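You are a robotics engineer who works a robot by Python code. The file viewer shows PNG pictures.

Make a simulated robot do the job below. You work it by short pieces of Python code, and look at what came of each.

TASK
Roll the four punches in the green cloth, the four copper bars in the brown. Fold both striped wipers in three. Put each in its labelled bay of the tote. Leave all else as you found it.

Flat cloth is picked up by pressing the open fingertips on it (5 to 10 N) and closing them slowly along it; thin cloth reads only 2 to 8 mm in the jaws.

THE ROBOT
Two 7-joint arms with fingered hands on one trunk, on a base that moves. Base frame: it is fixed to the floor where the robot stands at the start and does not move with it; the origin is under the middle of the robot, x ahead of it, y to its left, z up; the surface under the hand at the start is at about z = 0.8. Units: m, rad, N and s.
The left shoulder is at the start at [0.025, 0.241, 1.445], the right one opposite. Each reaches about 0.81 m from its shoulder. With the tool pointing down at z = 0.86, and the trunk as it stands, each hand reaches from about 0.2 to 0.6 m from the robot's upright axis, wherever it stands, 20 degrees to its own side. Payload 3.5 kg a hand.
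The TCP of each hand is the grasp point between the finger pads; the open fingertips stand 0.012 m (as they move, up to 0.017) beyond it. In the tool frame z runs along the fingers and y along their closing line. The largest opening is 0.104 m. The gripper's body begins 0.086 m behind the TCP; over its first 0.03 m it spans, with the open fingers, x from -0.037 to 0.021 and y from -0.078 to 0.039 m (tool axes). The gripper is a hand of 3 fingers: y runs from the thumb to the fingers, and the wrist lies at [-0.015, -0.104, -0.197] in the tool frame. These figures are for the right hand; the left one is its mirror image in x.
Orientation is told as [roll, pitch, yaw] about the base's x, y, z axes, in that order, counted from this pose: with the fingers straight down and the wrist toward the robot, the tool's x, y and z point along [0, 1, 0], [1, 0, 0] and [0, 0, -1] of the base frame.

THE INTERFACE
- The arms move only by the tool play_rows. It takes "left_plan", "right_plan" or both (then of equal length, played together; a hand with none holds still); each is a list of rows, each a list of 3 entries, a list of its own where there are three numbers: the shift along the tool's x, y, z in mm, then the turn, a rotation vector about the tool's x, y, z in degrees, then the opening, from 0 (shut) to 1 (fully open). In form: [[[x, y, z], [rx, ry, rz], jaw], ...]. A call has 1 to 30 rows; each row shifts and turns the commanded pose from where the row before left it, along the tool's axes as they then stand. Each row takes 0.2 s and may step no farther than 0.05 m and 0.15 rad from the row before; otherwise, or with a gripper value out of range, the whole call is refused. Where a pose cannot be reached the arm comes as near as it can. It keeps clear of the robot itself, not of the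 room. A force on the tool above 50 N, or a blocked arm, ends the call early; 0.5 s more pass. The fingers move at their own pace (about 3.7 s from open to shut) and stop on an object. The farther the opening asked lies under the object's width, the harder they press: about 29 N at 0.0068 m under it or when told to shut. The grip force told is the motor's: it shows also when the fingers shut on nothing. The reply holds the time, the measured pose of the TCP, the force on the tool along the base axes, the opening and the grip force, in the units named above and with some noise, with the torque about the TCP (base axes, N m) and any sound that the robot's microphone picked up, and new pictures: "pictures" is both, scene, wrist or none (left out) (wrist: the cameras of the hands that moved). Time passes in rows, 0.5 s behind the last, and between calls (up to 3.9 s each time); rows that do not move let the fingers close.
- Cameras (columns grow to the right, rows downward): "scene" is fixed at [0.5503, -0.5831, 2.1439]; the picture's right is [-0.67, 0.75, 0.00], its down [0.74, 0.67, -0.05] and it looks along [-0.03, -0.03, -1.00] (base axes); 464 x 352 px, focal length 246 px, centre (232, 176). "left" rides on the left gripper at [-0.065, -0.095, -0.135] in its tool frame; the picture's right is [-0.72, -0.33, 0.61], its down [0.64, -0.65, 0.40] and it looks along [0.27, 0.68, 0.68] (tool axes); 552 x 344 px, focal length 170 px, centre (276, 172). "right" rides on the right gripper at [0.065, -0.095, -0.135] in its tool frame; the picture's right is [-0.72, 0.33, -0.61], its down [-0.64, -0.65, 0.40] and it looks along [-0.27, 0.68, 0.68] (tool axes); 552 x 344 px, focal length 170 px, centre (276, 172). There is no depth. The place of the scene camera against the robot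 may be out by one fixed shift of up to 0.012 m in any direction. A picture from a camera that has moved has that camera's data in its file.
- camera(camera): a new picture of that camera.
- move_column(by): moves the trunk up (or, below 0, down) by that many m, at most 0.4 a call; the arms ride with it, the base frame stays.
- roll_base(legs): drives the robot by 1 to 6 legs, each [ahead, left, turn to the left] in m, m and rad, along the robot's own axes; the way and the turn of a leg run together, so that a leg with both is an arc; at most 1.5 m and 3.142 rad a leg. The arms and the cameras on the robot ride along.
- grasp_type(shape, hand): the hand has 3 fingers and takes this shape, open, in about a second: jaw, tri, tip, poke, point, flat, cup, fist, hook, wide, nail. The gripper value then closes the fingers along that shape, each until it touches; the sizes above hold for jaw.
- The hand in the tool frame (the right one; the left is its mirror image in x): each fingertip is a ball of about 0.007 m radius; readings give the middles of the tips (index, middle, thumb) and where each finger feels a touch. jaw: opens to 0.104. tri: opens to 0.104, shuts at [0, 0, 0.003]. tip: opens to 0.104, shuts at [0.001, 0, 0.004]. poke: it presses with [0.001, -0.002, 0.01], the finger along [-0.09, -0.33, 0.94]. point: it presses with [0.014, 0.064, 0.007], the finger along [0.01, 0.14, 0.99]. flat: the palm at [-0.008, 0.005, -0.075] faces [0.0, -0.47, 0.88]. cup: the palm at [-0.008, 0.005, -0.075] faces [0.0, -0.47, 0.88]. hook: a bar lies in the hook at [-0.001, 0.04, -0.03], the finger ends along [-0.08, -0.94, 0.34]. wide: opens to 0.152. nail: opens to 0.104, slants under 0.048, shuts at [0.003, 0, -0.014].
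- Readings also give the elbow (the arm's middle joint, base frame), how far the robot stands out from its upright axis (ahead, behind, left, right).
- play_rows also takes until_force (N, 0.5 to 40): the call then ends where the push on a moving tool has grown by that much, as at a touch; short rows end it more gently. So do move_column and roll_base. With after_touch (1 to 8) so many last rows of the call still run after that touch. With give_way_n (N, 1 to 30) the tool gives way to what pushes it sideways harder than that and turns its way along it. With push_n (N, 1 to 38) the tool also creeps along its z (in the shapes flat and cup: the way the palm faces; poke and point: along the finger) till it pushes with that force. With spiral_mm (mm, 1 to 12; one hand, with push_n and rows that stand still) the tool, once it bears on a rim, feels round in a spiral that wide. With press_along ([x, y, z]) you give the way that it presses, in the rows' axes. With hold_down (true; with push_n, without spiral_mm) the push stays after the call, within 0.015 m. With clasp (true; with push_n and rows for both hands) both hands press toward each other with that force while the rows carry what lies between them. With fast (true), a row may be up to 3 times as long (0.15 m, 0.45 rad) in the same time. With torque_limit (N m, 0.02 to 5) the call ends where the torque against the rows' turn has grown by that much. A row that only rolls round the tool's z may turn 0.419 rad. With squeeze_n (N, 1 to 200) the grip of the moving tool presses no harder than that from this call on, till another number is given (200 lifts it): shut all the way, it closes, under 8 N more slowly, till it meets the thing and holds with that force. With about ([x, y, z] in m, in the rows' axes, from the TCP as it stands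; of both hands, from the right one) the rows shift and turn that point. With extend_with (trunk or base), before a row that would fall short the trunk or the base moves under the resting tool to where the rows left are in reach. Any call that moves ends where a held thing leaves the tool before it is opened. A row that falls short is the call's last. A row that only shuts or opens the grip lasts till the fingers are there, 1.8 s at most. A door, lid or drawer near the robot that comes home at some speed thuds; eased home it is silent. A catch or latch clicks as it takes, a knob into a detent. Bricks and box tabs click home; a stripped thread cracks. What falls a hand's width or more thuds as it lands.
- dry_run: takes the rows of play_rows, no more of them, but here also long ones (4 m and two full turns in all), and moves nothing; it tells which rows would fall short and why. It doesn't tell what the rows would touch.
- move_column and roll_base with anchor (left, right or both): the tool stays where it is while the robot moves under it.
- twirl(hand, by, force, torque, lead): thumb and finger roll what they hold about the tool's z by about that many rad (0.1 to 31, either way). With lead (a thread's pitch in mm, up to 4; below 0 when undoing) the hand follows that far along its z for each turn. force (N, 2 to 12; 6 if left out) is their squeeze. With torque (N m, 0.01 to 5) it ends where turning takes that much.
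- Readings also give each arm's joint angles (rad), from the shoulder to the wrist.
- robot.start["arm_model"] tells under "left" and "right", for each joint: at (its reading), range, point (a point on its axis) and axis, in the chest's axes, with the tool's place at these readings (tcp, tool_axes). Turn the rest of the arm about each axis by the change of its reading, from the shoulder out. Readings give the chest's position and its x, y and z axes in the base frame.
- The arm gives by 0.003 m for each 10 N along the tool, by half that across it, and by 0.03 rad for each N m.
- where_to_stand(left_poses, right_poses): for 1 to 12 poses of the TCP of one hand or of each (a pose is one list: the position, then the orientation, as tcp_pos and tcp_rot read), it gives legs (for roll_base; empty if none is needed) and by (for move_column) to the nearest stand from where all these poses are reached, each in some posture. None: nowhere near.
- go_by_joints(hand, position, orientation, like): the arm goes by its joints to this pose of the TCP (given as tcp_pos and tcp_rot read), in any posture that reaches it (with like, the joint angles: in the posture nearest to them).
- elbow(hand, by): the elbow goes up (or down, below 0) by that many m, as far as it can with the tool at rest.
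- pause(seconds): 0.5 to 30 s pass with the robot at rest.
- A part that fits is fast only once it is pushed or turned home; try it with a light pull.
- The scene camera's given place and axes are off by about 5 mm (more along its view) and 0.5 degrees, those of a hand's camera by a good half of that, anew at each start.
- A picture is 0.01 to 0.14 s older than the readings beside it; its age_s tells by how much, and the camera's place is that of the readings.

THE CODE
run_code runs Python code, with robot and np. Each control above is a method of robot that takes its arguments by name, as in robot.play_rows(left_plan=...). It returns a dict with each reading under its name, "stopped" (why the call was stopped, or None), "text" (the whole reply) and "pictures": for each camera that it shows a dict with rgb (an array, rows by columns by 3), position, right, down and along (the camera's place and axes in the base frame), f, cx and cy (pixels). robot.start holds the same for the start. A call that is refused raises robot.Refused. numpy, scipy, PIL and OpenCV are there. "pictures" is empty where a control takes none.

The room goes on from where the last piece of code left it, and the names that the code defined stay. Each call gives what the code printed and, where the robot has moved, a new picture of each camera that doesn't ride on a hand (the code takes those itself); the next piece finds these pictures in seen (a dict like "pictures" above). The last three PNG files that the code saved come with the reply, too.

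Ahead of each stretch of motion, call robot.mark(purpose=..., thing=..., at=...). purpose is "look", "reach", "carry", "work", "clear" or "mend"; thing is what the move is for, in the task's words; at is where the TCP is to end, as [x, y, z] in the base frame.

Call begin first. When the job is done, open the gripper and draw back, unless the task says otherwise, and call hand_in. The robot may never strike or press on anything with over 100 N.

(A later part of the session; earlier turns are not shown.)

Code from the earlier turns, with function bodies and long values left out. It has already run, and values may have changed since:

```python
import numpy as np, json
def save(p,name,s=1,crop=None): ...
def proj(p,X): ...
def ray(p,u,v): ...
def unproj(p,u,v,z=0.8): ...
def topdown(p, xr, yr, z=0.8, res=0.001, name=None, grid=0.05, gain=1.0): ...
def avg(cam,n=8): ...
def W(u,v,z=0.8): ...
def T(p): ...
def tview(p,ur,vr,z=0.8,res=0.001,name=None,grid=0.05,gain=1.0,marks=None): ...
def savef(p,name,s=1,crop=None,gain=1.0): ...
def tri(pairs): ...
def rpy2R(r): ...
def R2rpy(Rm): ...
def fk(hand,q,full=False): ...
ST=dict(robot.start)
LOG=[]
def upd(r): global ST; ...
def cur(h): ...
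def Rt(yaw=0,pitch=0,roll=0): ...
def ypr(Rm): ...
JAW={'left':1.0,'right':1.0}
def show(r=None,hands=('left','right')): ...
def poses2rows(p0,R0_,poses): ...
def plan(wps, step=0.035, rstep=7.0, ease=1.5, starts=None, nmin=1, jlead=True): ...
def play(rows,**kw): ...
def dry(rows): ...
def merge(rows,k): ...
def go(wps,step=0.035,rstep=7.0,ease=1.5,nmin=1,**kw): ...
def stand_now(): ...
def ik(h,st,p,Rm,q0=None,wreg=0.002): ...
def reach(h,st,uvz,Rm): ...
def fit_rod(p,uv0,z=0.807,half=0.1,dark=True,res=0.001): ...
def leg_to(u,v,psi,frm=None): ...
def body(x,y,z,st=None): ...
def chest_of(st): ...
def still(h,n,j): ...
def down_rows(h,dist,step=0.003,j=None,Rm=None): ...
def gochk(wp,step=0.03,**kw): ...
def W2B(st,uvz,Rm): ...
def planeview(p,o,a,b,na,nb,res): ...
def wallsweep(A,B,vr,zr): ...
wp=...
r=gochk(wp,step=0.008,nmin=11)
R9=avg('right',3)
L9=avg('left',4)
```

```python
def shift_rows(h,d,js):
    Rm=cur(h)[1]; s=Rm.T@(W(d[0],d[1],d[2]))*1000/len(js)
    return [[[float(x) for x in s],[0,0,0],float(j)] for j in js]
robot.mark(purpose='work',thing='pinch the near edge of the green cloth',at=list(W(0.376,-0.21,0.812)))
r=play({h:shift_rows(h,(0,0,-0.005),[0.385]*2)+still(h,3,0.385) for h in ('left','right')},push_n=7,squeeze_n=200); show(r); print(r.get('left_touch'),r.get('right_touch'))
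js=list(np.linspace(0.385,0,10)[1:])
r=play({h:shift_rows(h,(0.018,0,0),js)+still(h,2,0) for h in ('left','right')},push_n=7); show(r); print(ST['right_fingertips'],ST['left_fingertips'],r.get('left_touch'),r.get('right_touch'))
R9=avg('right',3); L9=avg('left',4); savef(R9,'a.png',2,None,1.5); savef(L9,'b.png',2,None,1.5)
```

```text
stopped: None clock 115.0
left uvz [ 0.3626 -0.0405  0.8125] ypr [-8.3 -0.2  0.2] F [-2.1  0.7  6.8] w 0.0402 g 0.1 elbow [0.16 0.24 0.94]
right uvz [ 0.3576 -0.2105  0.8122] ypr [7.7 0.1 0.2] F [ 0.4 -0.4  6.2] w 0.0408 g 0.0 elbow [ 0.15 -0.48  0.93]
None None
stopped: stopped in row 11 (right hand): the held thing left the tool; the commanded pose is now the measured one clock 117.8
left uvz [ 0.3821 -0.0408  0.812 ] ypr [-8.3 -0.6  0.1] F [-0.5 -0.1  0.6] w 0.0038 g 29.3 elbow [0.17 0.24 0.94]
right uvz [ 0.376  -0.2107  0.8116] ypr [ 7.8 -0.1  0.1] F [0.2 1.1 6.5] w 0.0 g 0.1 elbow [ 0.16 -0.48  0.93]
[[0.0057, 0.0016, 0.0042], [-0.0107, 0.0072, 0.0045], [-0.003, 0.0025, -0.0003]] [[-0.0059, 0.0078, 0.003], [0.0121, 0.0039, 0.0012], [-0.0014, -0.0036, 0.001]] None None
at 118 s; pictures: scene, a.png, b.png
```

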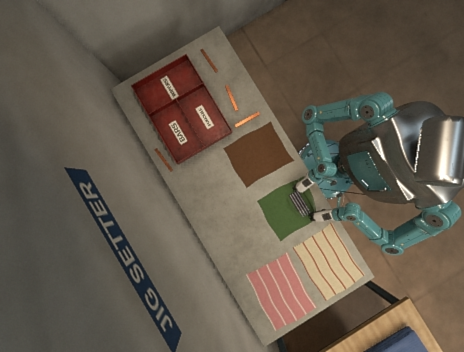

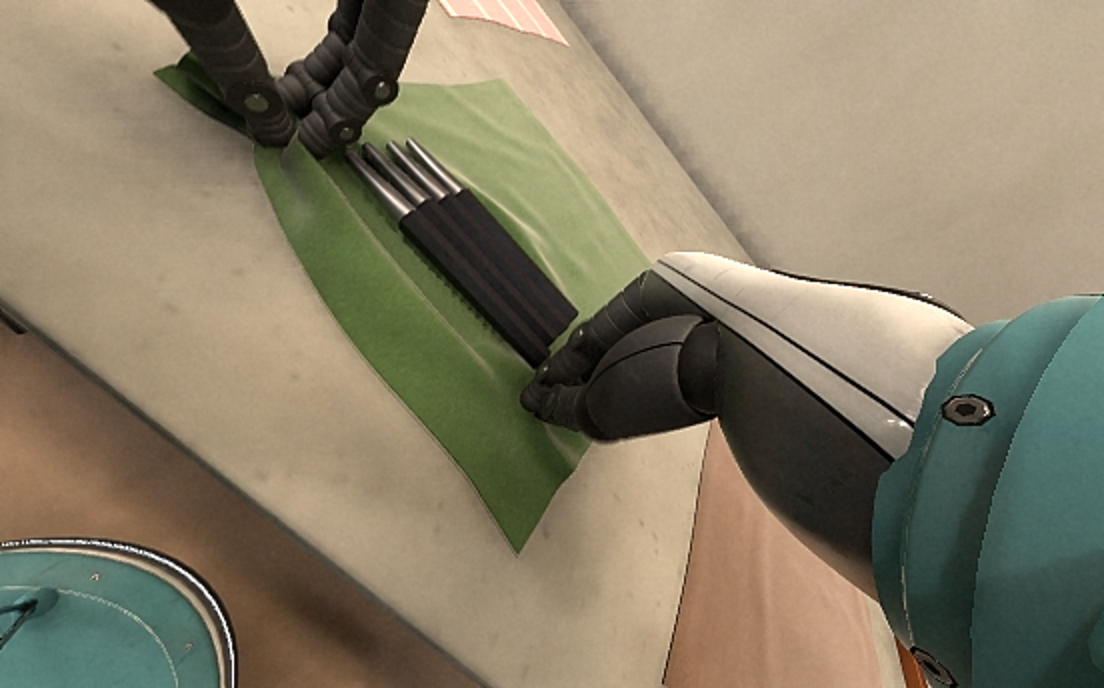

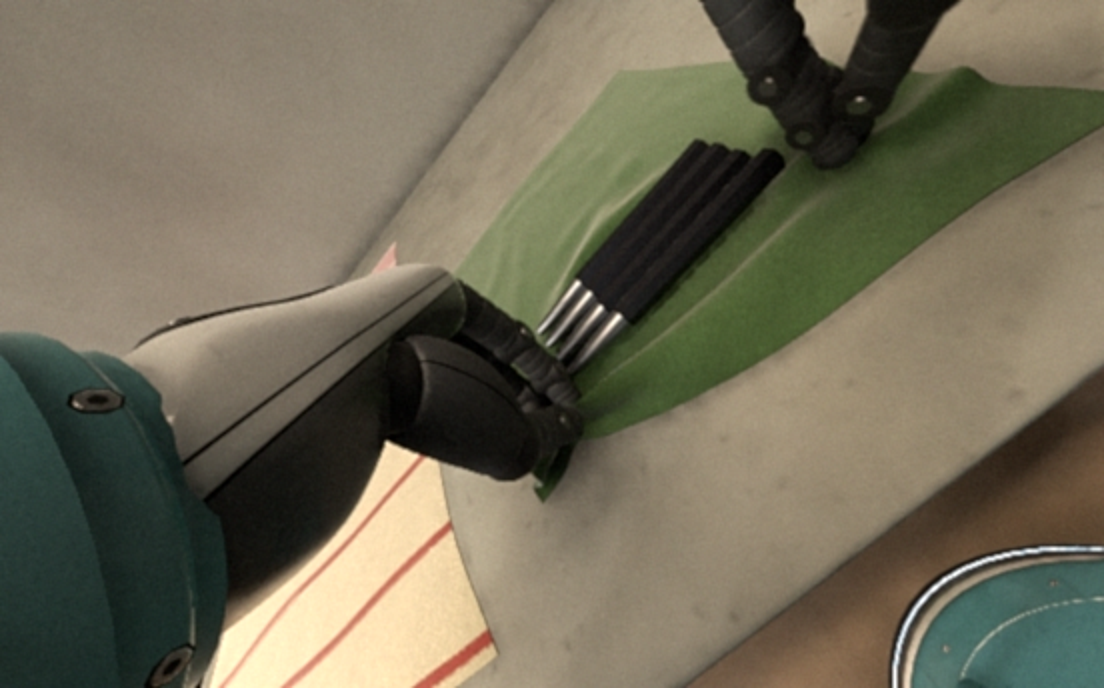

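```python
savef(R9,'a.png',6,(60,10,240,130),1.8); savef(L9,'b.png',6,(350,10,552,130),1.8)
tview(R9,(0.28,0.66),(-0.30,0.04),z=0.803,res=0.0004,name='c.png',gain=1.5,grid=0.02)
for l in LOG[-2:]: print(l['right_fingertips'],l['left_fingertips'],l['right_ft_torque'],l['left_ft_torque'])
print(r['text'])
```

```text
[[0.0062, 0.0271, 0.0044], [-0.0111, 0.0264, 0.0028], [0.0005, -0.0278, 0.003]] [[-0.0065, 0.0268, 0.0033], [0.0126, 0.0267, 0.0038], [-0.0001, -0.0277, 0.0037]] [0.01, 0.23, 0.02] [-0.04, -0.09, 0.03]
[[0.0057, 0.0016, 0.0042], [-0.0107, 0.0072, 0.0045], [-0.003, 0.0025, -0.0003]] [[-0.0059, 0.0078, 0.003], [0.0121, 0.0039, 0.0012], [-0.0014, -0.0036, 0.001]] [-0.08, 0.12, -0.02] [-0.01, -0.09, 0.04]
clock: 117.8
left_tcp_pos: [0.3532, -0.1513, 0.812]
left_tcp_rot: [0.002, -0.01, -0.443]
left_contact_force: [-0.5, 0.1, 0.6]
left_mean force: [-1.86, 0.84, 8.34]
left_ft_torque: [-0.01, -0.09, 0.04]
left_gripper_width: 0.0038
left_grip_force: 29.3
left_shape: jaw
left_fingertips: [[-0.0059, 0.0078, 0.003], [0.0121, 0.0039, 0.0012], [-0.0014, -0.0036, 0.001]]
left_joint angles: [0.483, 0.518, -0.997, 2.21, 0.042, -1.546, 0.974]
left_elbow: [0.23, 0.177, 0.941]
right_tcp_pos: [0.2974, -0.3119, 0.8116]
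right_tcp_rot: [0.002, -0.002, -0.162]
right_contact_force: [0.5, 1.0, 6.5]
right_mean force: [0.35, 0.56, 4.68]
right_ft_torque: [-0.08, 0.12, -0.02]
right_gripper_width: 0.0
right_grip_force: 0.1
right_shape: jaw
right_fingertips: [[0.0057, 0.0016, 0.0042], [-0.0107, 0.0072, 0.0045], [-0.003, 0.0025, -0.0003]]
right_joint angles: [0.463, 0.449, -0.988, 2.189, 0.016, -1.569, 0.932]
right_elbow: [0.008, -0.506, 0.931]
left joints allow a turn about the tool's z of: [4.363, -0.873]
right joints allow a turn about the tool's z of: [0.873, -4.363]
trunk travel left (down, up): [-0.29, 0.464]
robot x, y, heading: [-0.0521, -0.1221, -0.31]
stands out: [0.44, 0.24, 0.44, 0.42]
chest position: [-0.0052, -0.1348, 1.196]
chest axes: [[0.9433, -0.3033, -0.135], [0.3061, 0.952, -0.0001], [0.1286, -0.0413, 0.9908]]
stopped in row 11 (right hand): the held thing left the tool; the commanded pose is now the measured one
at 118 s; pictures: a.png, b.png, c.png
```

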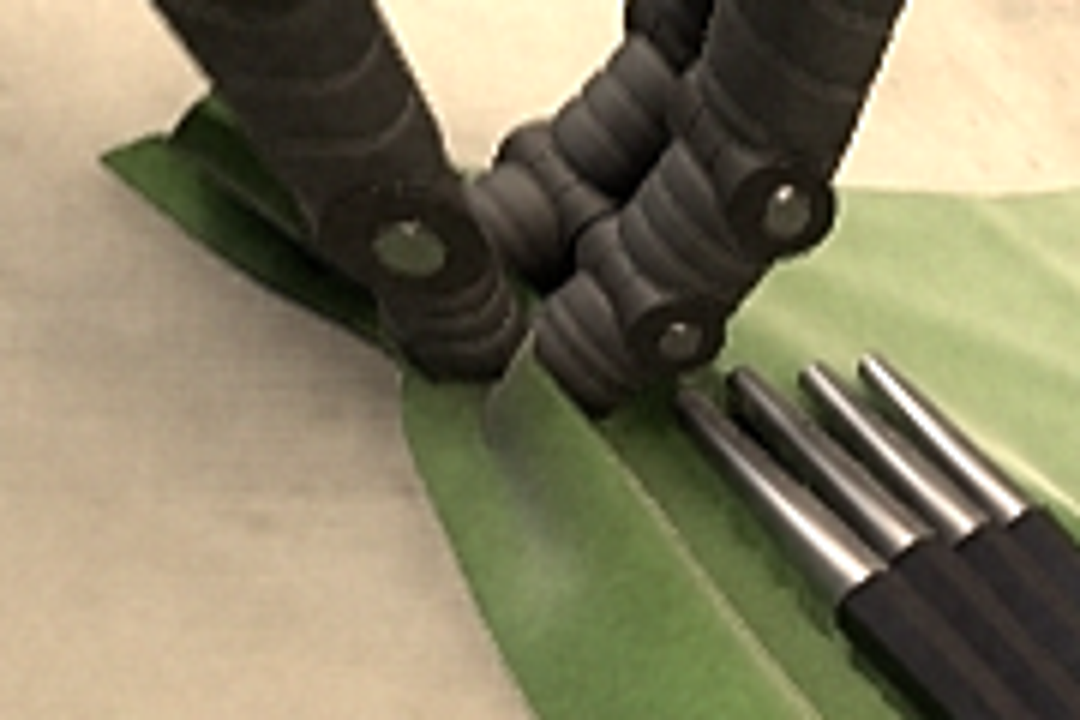

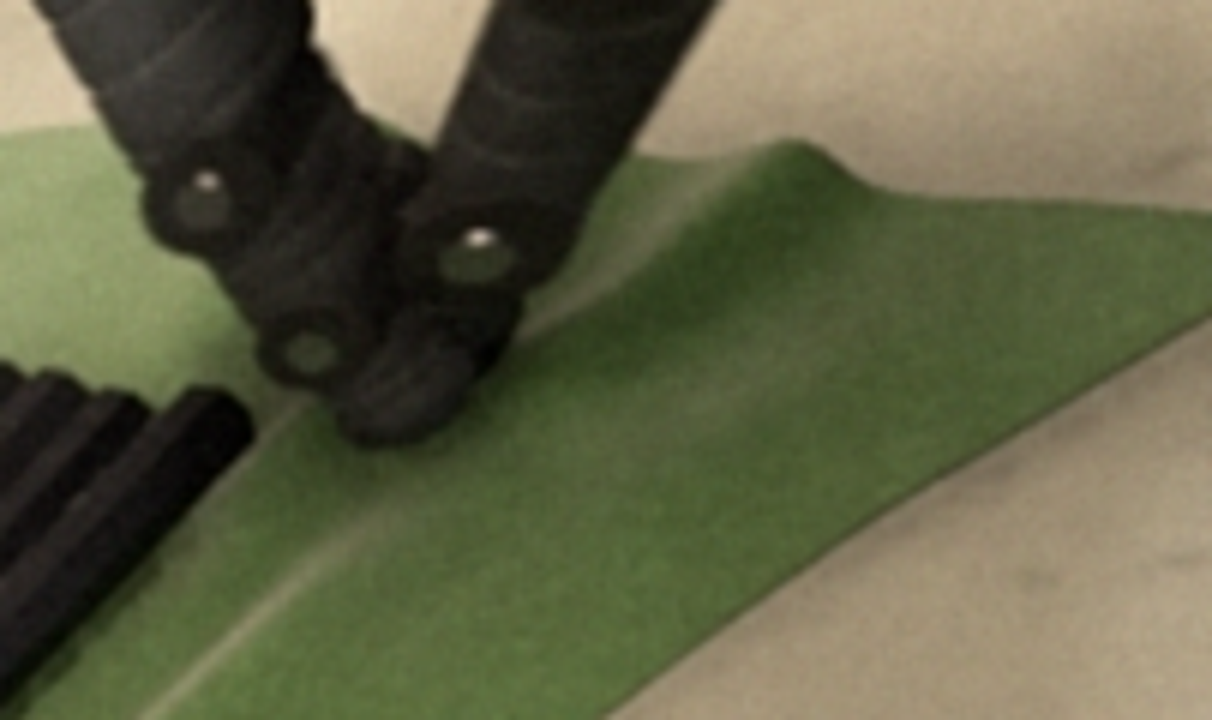

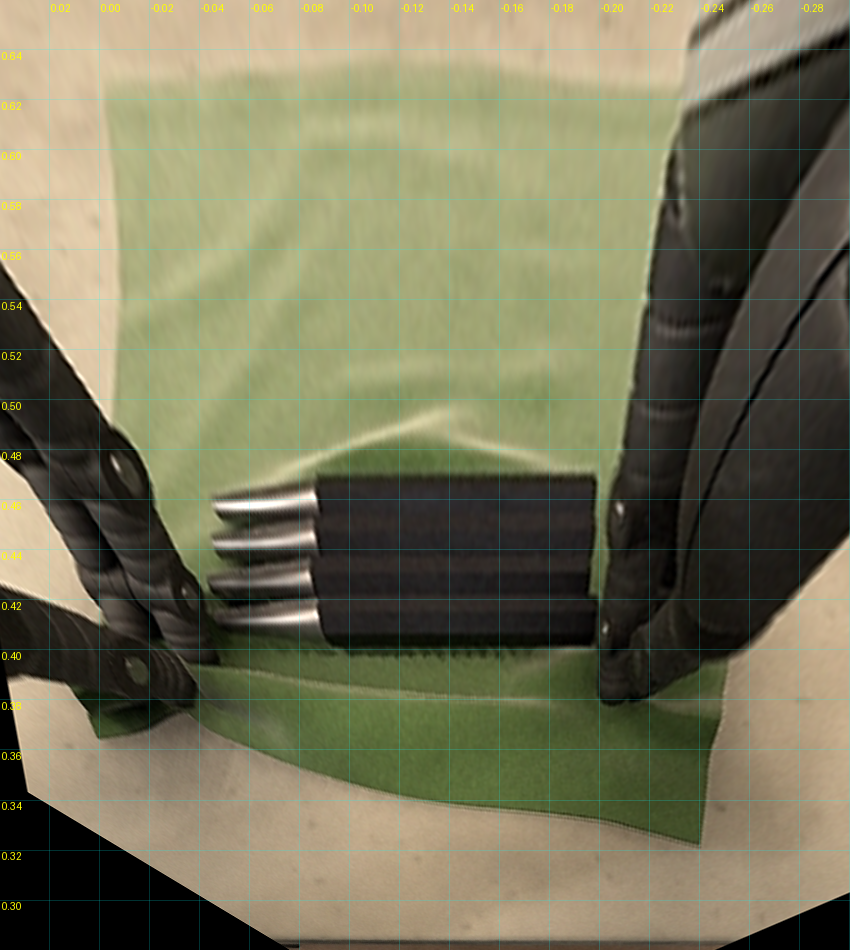

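```python
robot.mark(purpose='mend',thing='pinch the near edge of the green cloth',at=list(W(0.379,-0.211,0.812)))
r=gochk({'right':[((0.376,-0.211,0.824),Rt(8,-1),0.1),((0.366,-0.212,0.824),Rt(8,-3),0.385),((0.3645,-0.212,0.818),Rt(8,-3),0.385)]},step=0.004,nmin=9); show(r,['right'])
r=play({h:shift_rows(h,(0,0,-0.004),[0.385]*2)+still(h,3,0.385) for h in ('right',)},push_n=7); show(r,['right']); print(ST['right_ft_torque'],ST['right_fingertips'])
js=list(np.linspace(0.385,0,10)[1:])
r=play({h:shift_rows(h,(0.014,0,0),js)+still(h,2,0) for h in ('right',)},push_n=7); show(r); print(ST['right_fingertips'],ST['left_fingertips'],r.get('left_touch'),r.get('right_touch'))
R9=avg('right',3); L9=avg('left',4); savef(R9,'a.png',2,None,1.5); savef(L9,'b.png',2,None,1.5)
```

```text
stopped: None clock 120.5
right uvz [ 0.3643 -0.2123  0.8156] ypr [ 7.9 -2.8 -0.1] F [0.6 0.6 0.4] w 0.0402 g 0.1 elbow [ 0.14 -0.49  0.93]
stopped: None clock 122.0
right uvz [ 0.3642 -0.2121  0.8138] ypr [ 7.8 -2.6  0. ] F [0.1 0.1 8.1] w 0.0392 g 0.1 elbow [ 0.14 -0.49  0.93]
[0.0, 0.44, -0.01] [[0.0066, 0.0271, 0.0031], [-0.0105, 0.0264, 0.0044], [0.0003, -0.028, 0.003]]
stopped: stopped in row 11 (right hand): the held thing left the tool; the commanded pose is now the measured one clock 124.7
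left uvz [ 0.3818 -0.0407  0.8119] ypr [-8.3 -0.5  0.1] F [-0.2  0.6  0.9] w 0.0038 g 28.8 elbow [0.17 0.24 0.94]
right uvz [ 0.378  -0.2109  0.8123] ypr [ 8.  -3.3  0.3] F [0.2 1.  5.5] w 0.0 g 0.0 elbow [ 0.15 -0.49  0.93]
[[0.006, 0.0059, 0.0043], [-0.0111, 0.006, 0.0038], [-0.0007, -0.0035, 0.0031]] [[-0.0059, 0.0078, 0.003], [0.0121, 0.0039, 0.0012], [-0.0014, -0.0036, 0.001]] None None
at 125 s; pictures: scene, a.png, b.png
```

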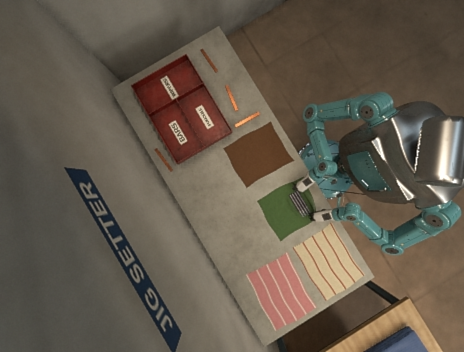

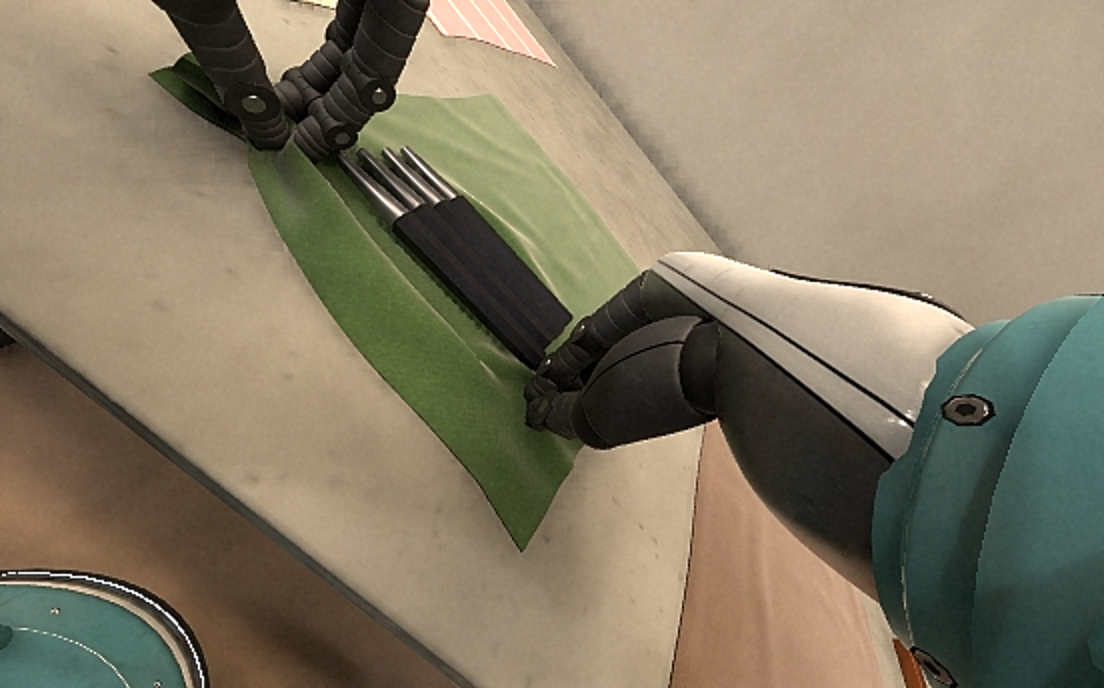

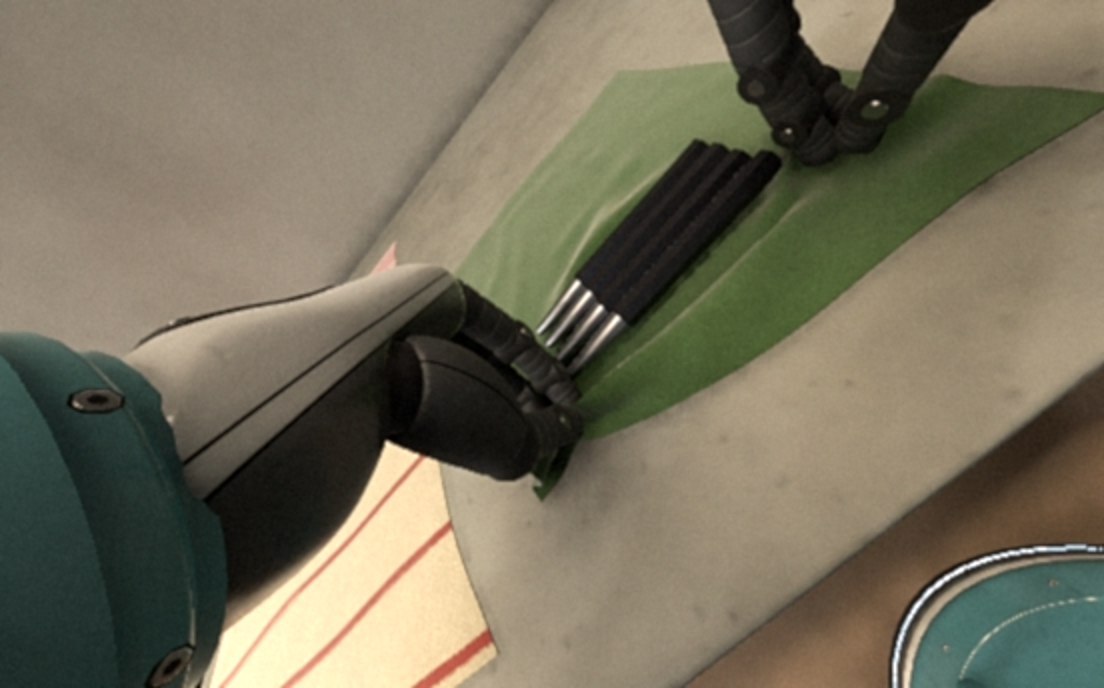

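```python
print(ST['right_ft_torque'],ST['right_contact_force'])
robot.mark(purpose='mend',thing='pinch the near edge of the green cloth',at=list(W(0.378,-0.217,0.812)))
r=gochk({'right':[((0.377,-0.213,0.824),Rt(5,-2),0.1),((0.368,-0.218,0.825),Rt(2,-0.5),0.48),((0.3665,-0.218,0.819),Rt(2,-0.5),0.48)]},step=0.004,nmin=11); show(r,['right']); print(ST['right_ft_torque'])
r=play({h:shift_rows(h,(0,0,-0.005),[0.48]*2)+still(h,3,0.48) for h in ('right',)},push_n=9); show(r,['right']); print(ST['right_ft_torque'],ST['right_fingertips'])
La=avg('left',3)
js=list(np.linspace(0.48,0.24,8)[1:])
r=play({h:shift_rows(h,(0.007,0,0),js) for h in ('right',)},push_n=9); show(r,['right']); print(ST['right_ft_torque'],ST['right_fingertips'])
R9=avg('right',3); L9=avg('left',4); savef(La,'a.png',5,(330,10,552,150),1.8); savef(L9,'b.png',5,(330,10,552,150),1.8); savef(R9,'c.png',2,None,1.5)
```

```text
[-0.15, 0.07, -0.12] [0.5, 0.9, 5.5]
stopped: None clock 127.2
right uvz [ 0.3672 -0.2187  0.817 ] ypr [ 2.3 -0.4 -0.2] F [0.9 1.  0.3] w 0.0464 g 0.1 elbow [ 0.15 -0.48  0.92]
[-0.09, 0.2, -0.05]
stopped: None clock 128.5
right uvz [ 0.3673 -0.2188  0.8122] ypr [ 1.8 -0.3  0. ] F [-0.3 -0.1  7.5] w 0.0505 g 0.0 elbow [ 0.14 -0.48  0.92]
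[-0.03, 0.27, 0.03] [[0.006, 0.0318, 0.0034], [-0.0113, 0.0325, 0.0037], [0.0002, -0.0335, 0.0029]]
stopped: None clock 130.5
right uvz [ 0.3753 -0.2179  0.8109] ypr [ 1.8 -0.7  0.1] F [1.9 1.2 7.7] w 0.0224 g 4.7 elbow [ 0.15 -0.47  0.92]
[-0.12, -0.02, -0.05] [[0.0056, 0.0145, 0.0026], [-0.0115, 0.0178, 0.0029], [0.0012, -0.0102, 0.0013]]
at 131 s; pictures: scene, a.png, b.png, c.png
```

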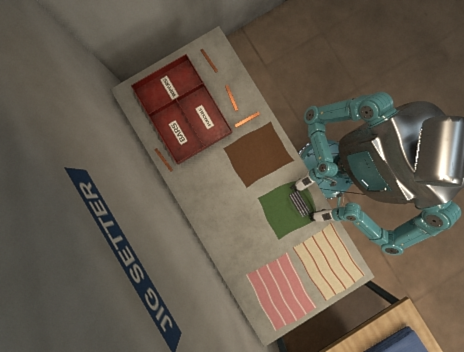

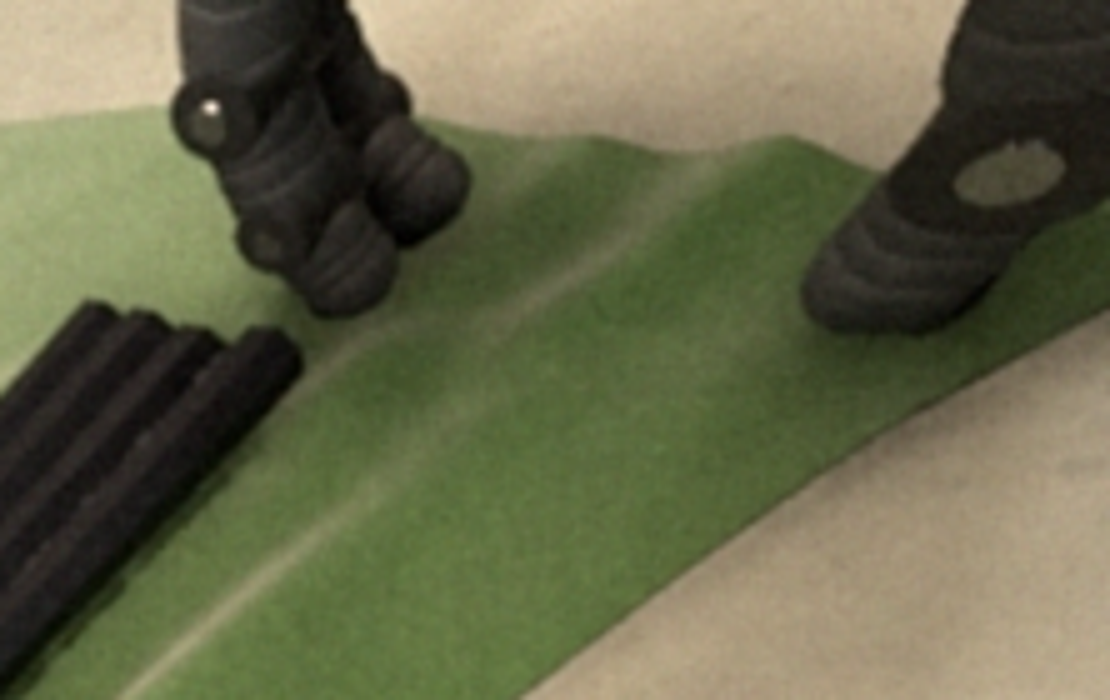

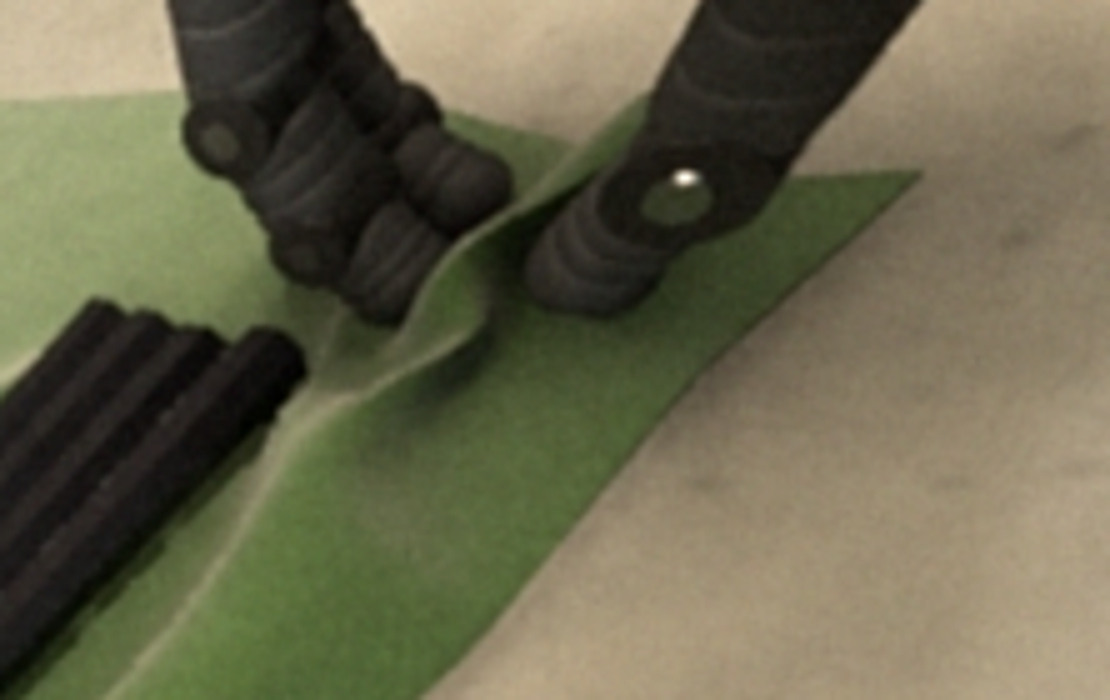

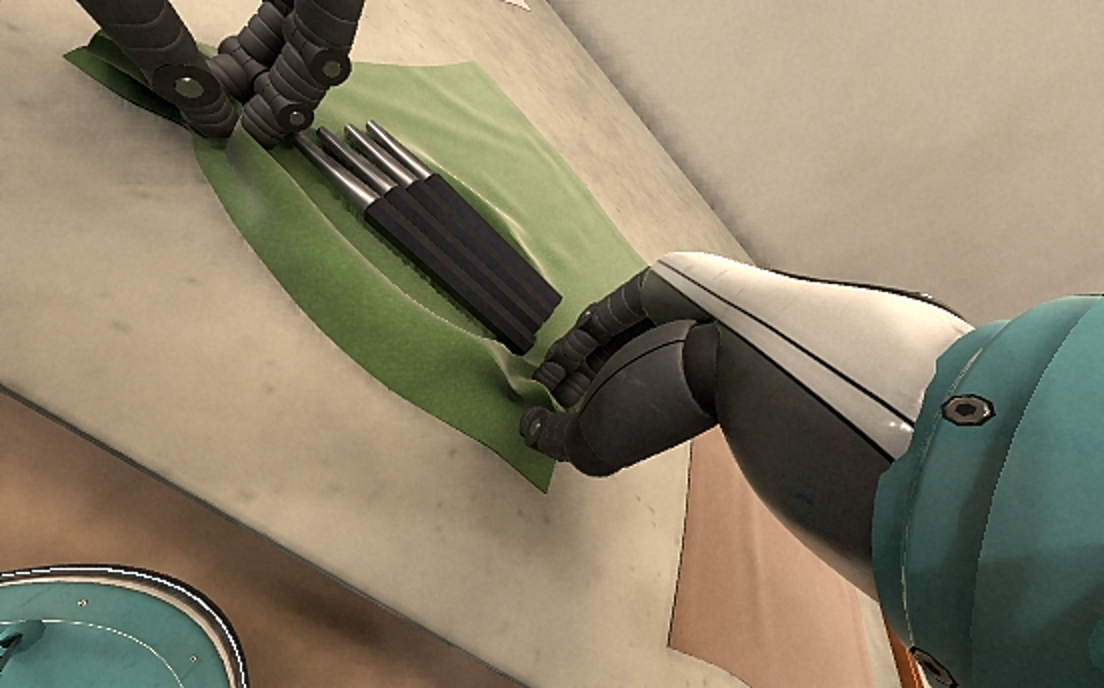

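```python
js=[0.2,0.16,0.12,0.08,0.04,0.0]
r=play({h:shift_rows(h,(0.001,0,0),js)+still(h,1,0) for h in ('right',)},push_n=8,squeeze_n=18); show(r); print(ST['right_ft_torque'],ST['right_fingertips'])
R9=avg('right',3); L9=avg('left',4); savef(L9,'b.png',5,(330,10,552,150),1.8); savef(R9,'c.png',2,None,1.5)
```

```text
stopped: None clock 132.5
left uvz [ 0.3817 -0.041   0.8122] ypr [-8.3 -0.5  0.1] F [-0.3  0.1  0.7] w 0.0035 g 28.9 elbow [0.17 0.24 0.94]
right uvz [ 0.3754 -0.2187  0.81  ] ypr [ 1.8 -0.7  0.1] F [-0.7  0.8  8.1] w 0.0108 g 18.2 elbow [ 0.15 -0.48  0.92]
[-0.11, 0.05, -0.07] [[0.006, 0.0088, 0.002], [-0.0109, 0.0092, 0.0029], [0.0012, -0.0035, -0.0005]]
at 133 s; pictures: scene, b.png, c.png
```

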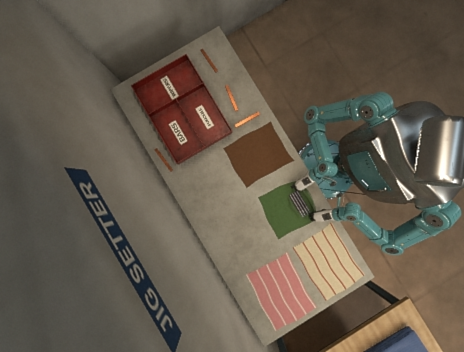

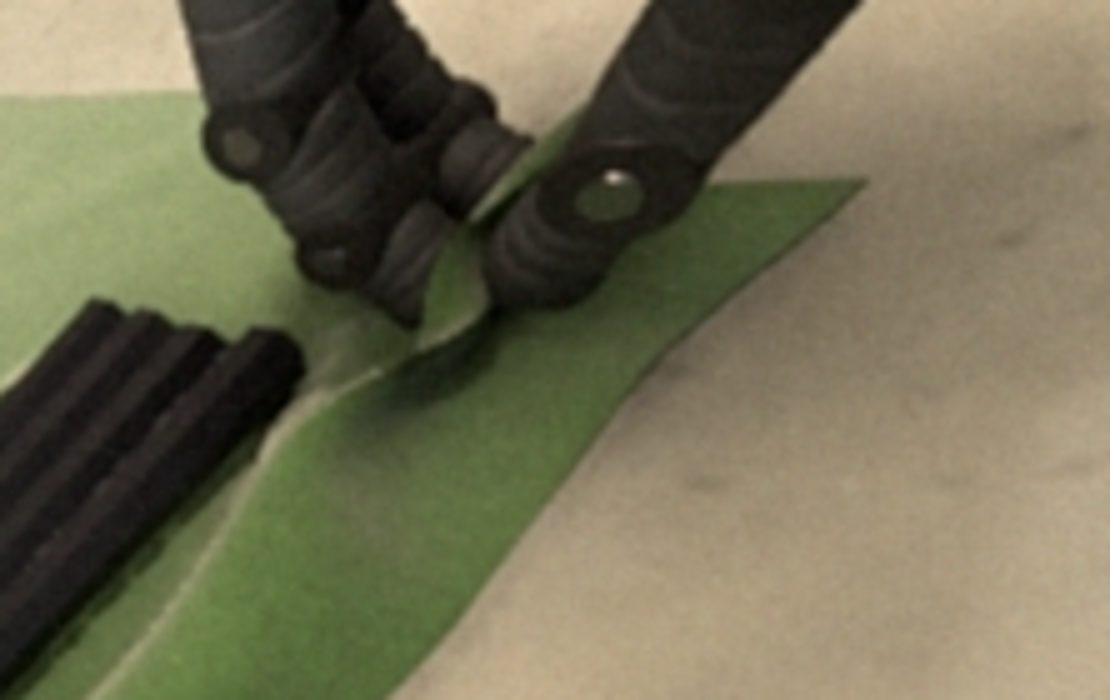

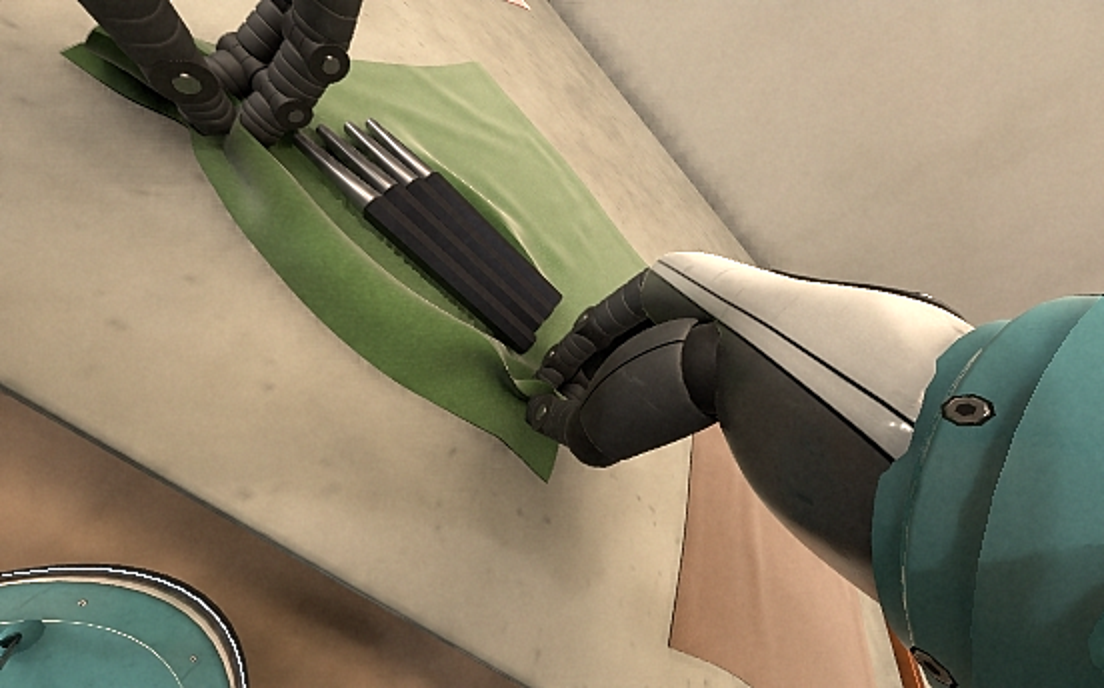

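```python
def look(s=2,names=('a.png','b.png'),g=1.5):
    global RR,LL
    RR=avg('right',3); LL=avg('left',4); savef(RR,names[0],s,None,g); savef(LL,names[1],s,None,g)
robot.mark(purpose='work',thing='turn the edge of the green cloth over the punches',at=list(W(0.49,-0.218,0.83)))
r=gochk({'right':[((0.379,-0.219,0.83),Rt(3,0),0),((0.405,-0.219,0.858),Rt(5,5),0)],'left':[((0.385,-0.041,0.83),Rt(-8,0),0),((0.408,-0.041,0.858),Rt(-6,5),0)]},step=0.008); show(r); print(ST['right_fingertips'],ST['left_fingertips'])
look()
```

```text
stopped: None clock 134.8
left uvz [ 0.4083 -0.0407  0.8577] ypr [-6.3  4.8  0.3] F [-1.3  0.  -0.9] w 0.0035 g 29.2 elbow [0.21 0.21 0.95]
right uvz [ 0.4045 -0.2179  0.8543] ypr [5.  5.2 0.1] F [-0.3  1.1 -0.7] w 0.0065 g 17.8 elbow [ 0.19 -0.46  0.94]
[[0.005, 0.0108, 0.0021], [-0.0111, 0.0073, 0.0022], [0.0014, -0.0037, 0.0008]] [[-0.0059, 0.0078, 0.003], [0.0121, 0.0039, 0.0012], [-0.0014, -0.0036, 0.001]]
at 135 s; pictures: scene, a.png, b.png
```

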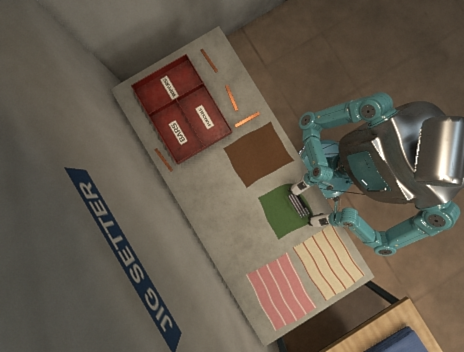

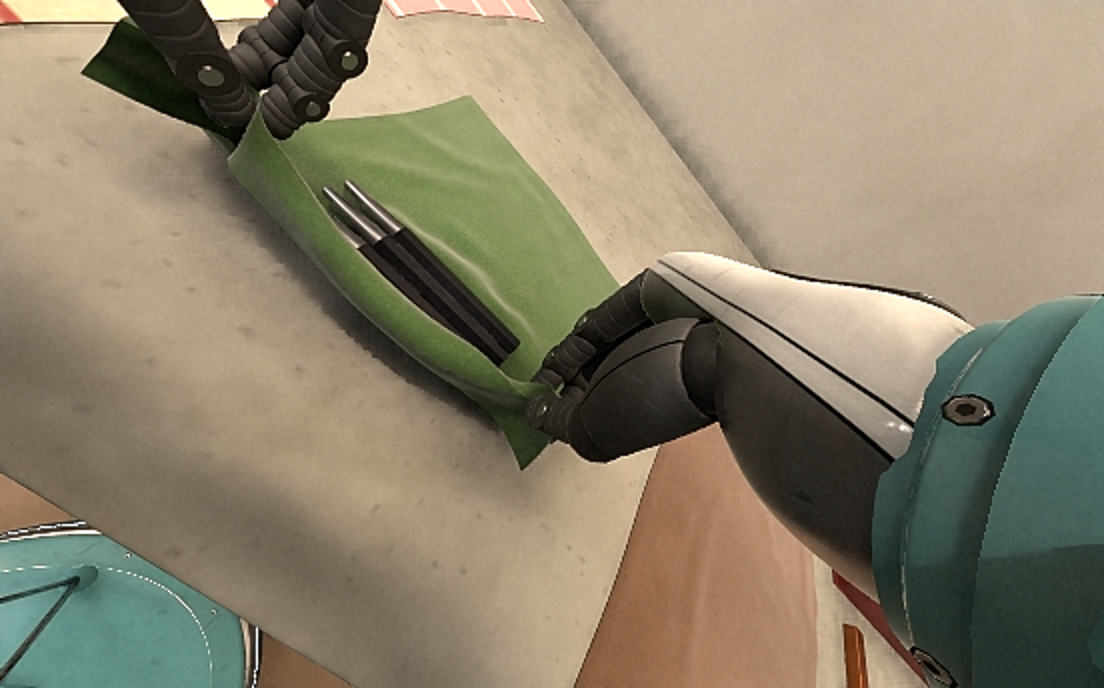

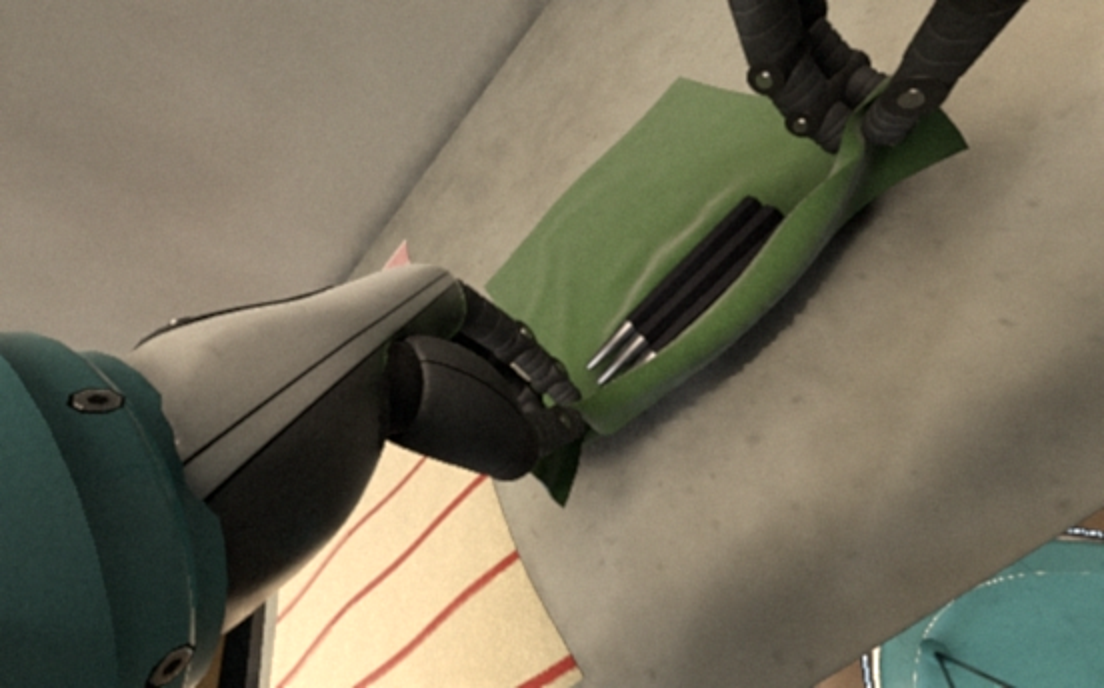

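```python
r=gochk({'right':[((0.44,-0.219,0.866),Rt(5,12),0),((0.475,-0.219,0.856),Rt(5,22),0)],'left':[((0.442,-0.039,0.867),Rt(-5,12),0),((0.477,-0.039,0.857),Rt(-5,22),0)]},step=0.010,rstep=4); show(r); print(ST['right_fingertips'],ST['left_fingertips'])
look(); S4=avg('scene',6); tview(S4,(0.28,0.68),(-0.32,0.06),z=0.81,res=0.0006,name='c.png',gain=1.5,grid=0.02)
```

```text
stopped: None clock 137.2
left uvz [ 0.477  -0.0389  0.8568] ypr [-5.  22.1 -0.2] F [-1.9  0.4 -0.3] w 0.0035 g 29.0 elbow [0.27 0.17 0.99]
right uvz [ 0.4751 -0.2195  0.8558] ypr [ 5.  22.2 -0.4] F [-1.1  2.3 -0.3] w 0.0065 g 18.4 elbow [ 0.27 -0.42  0.99]
[[0.005, 0.0108, 0.0021], [-0.0111, 0.0073, 0.0022], [-0.0007, -0.0032, 0.0014]] [[-0.0059, 0.0078, 0.003], [0.0121, 0.0039, 0.0012], [-0.0014, -0.0036, 0.001]]
at 139 s; pictures: scene, a.png, b.png, c.png
```

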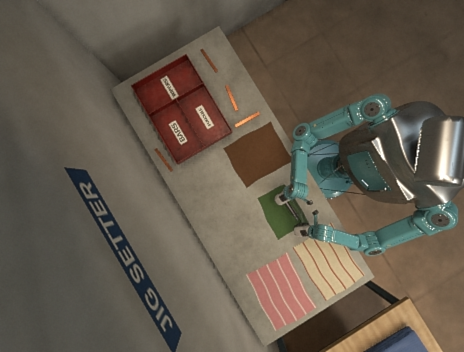

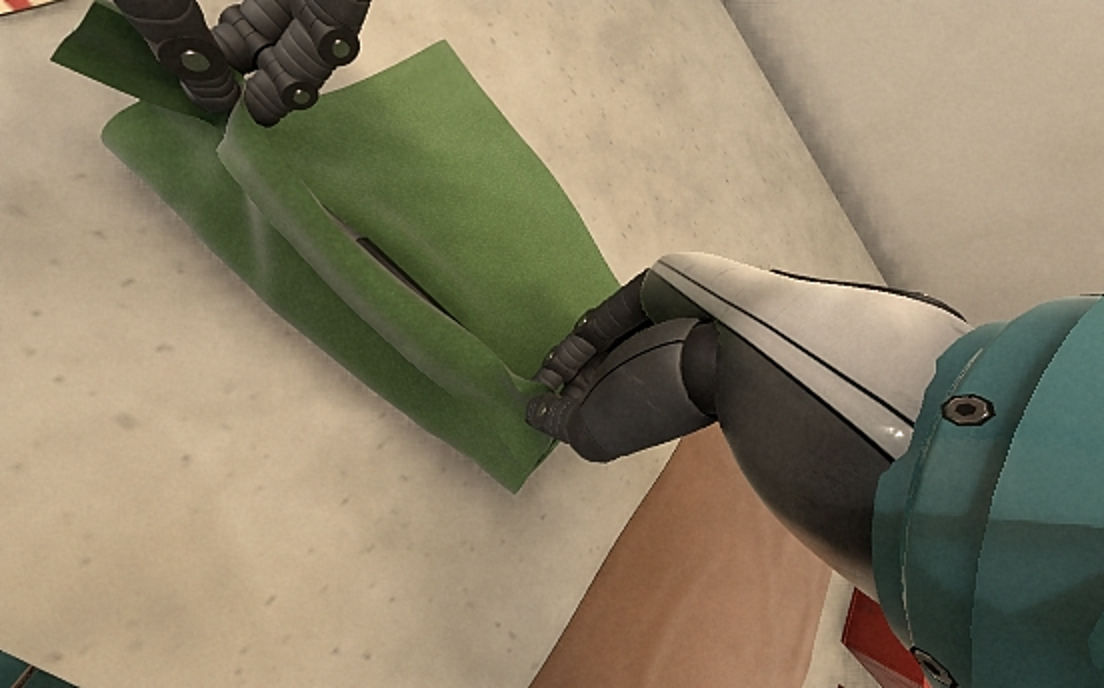

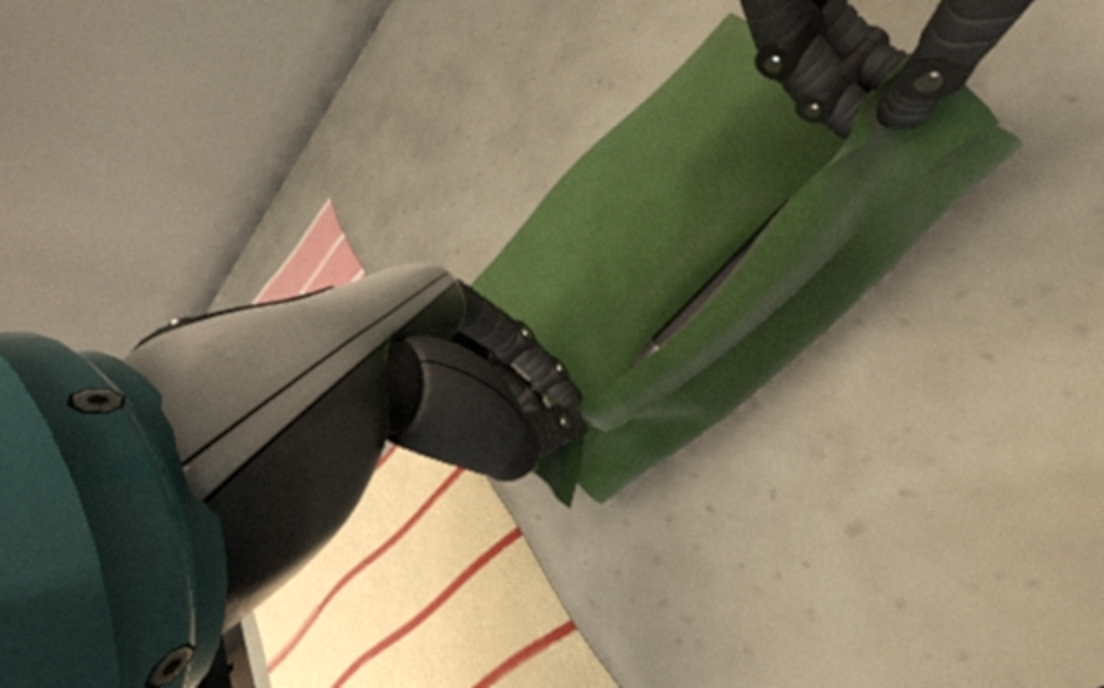

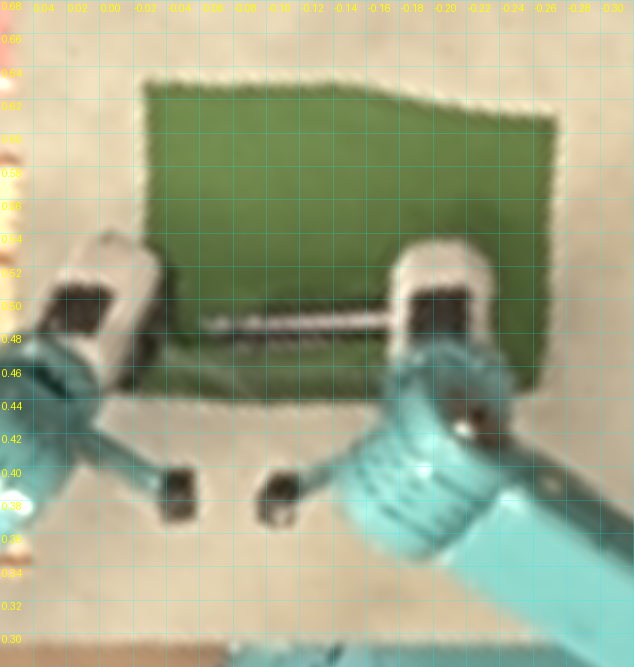

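```python
r=gochk({'right':[((0.495,-0.219,0.831),Rt(4,38),0)],'left':[((0.495,-0.039,0.831),Rt(-4,38),0)]},step=0.008,rstep=4); show(r)
look(names=('c.png','c.png'))
robot.mark(purpose='clear',thing='flap of the green cloth',at=list(W(0.53,-0.22,0.87)))
r=gochk({'right':[((0.502,-0.219,0.830),Rt(4,38),0.2),((0.525,-0.22,0.84),Rt(4,32),0.28),((0.53,-0.225,0.875),Rt(3,15),0.4)],'left':[((0.502,-0.039,0.830),Rt(-4,38),0.2),((0.525,-0.037,0.84),Rt(-4,32),0.28),((0.53,-0.025,0.875),Rt(-3,15),0.4)]},step=0.006,rstep=3); show(r)
look()
```

```text
stopped: None clock 144.5
left uvz [ 0.4948 -0.0396  0.8308] ypr [-3.6 38.1 -0.1] F [-2.2  0.3  0.1] w 0.0027 g 29.2 elbow [0.31 0.14 1.03]
right uvz [ 0.4951 -0.2183  0.8314] ypr [ 4.2 38.1  0. ] F [-1.4  2.9  0.3] w 0.0065 g 18.3 elbow [ 0.31 -0.39  1.03]
stopped: None clock 148.2
left uvz [ 0.5305 -0.0246  0.8748] ypr [-3.4 14.9  0.1] F [-1.2  0.7 -0.2] w 0.0397 g 0.1 elbow [0.3  0.19 1.02]
right uvz [ 0.5298 -0.2255  0.8751] ypr [ 2.9 15.1 -0.1] F [-0.1  2.1 -0.5] w 0.0416 g 0.2 elbow [ 0.29 -0.44  1.02]
at 148 s; pictures: scene, c.png, a.png, b.png
```

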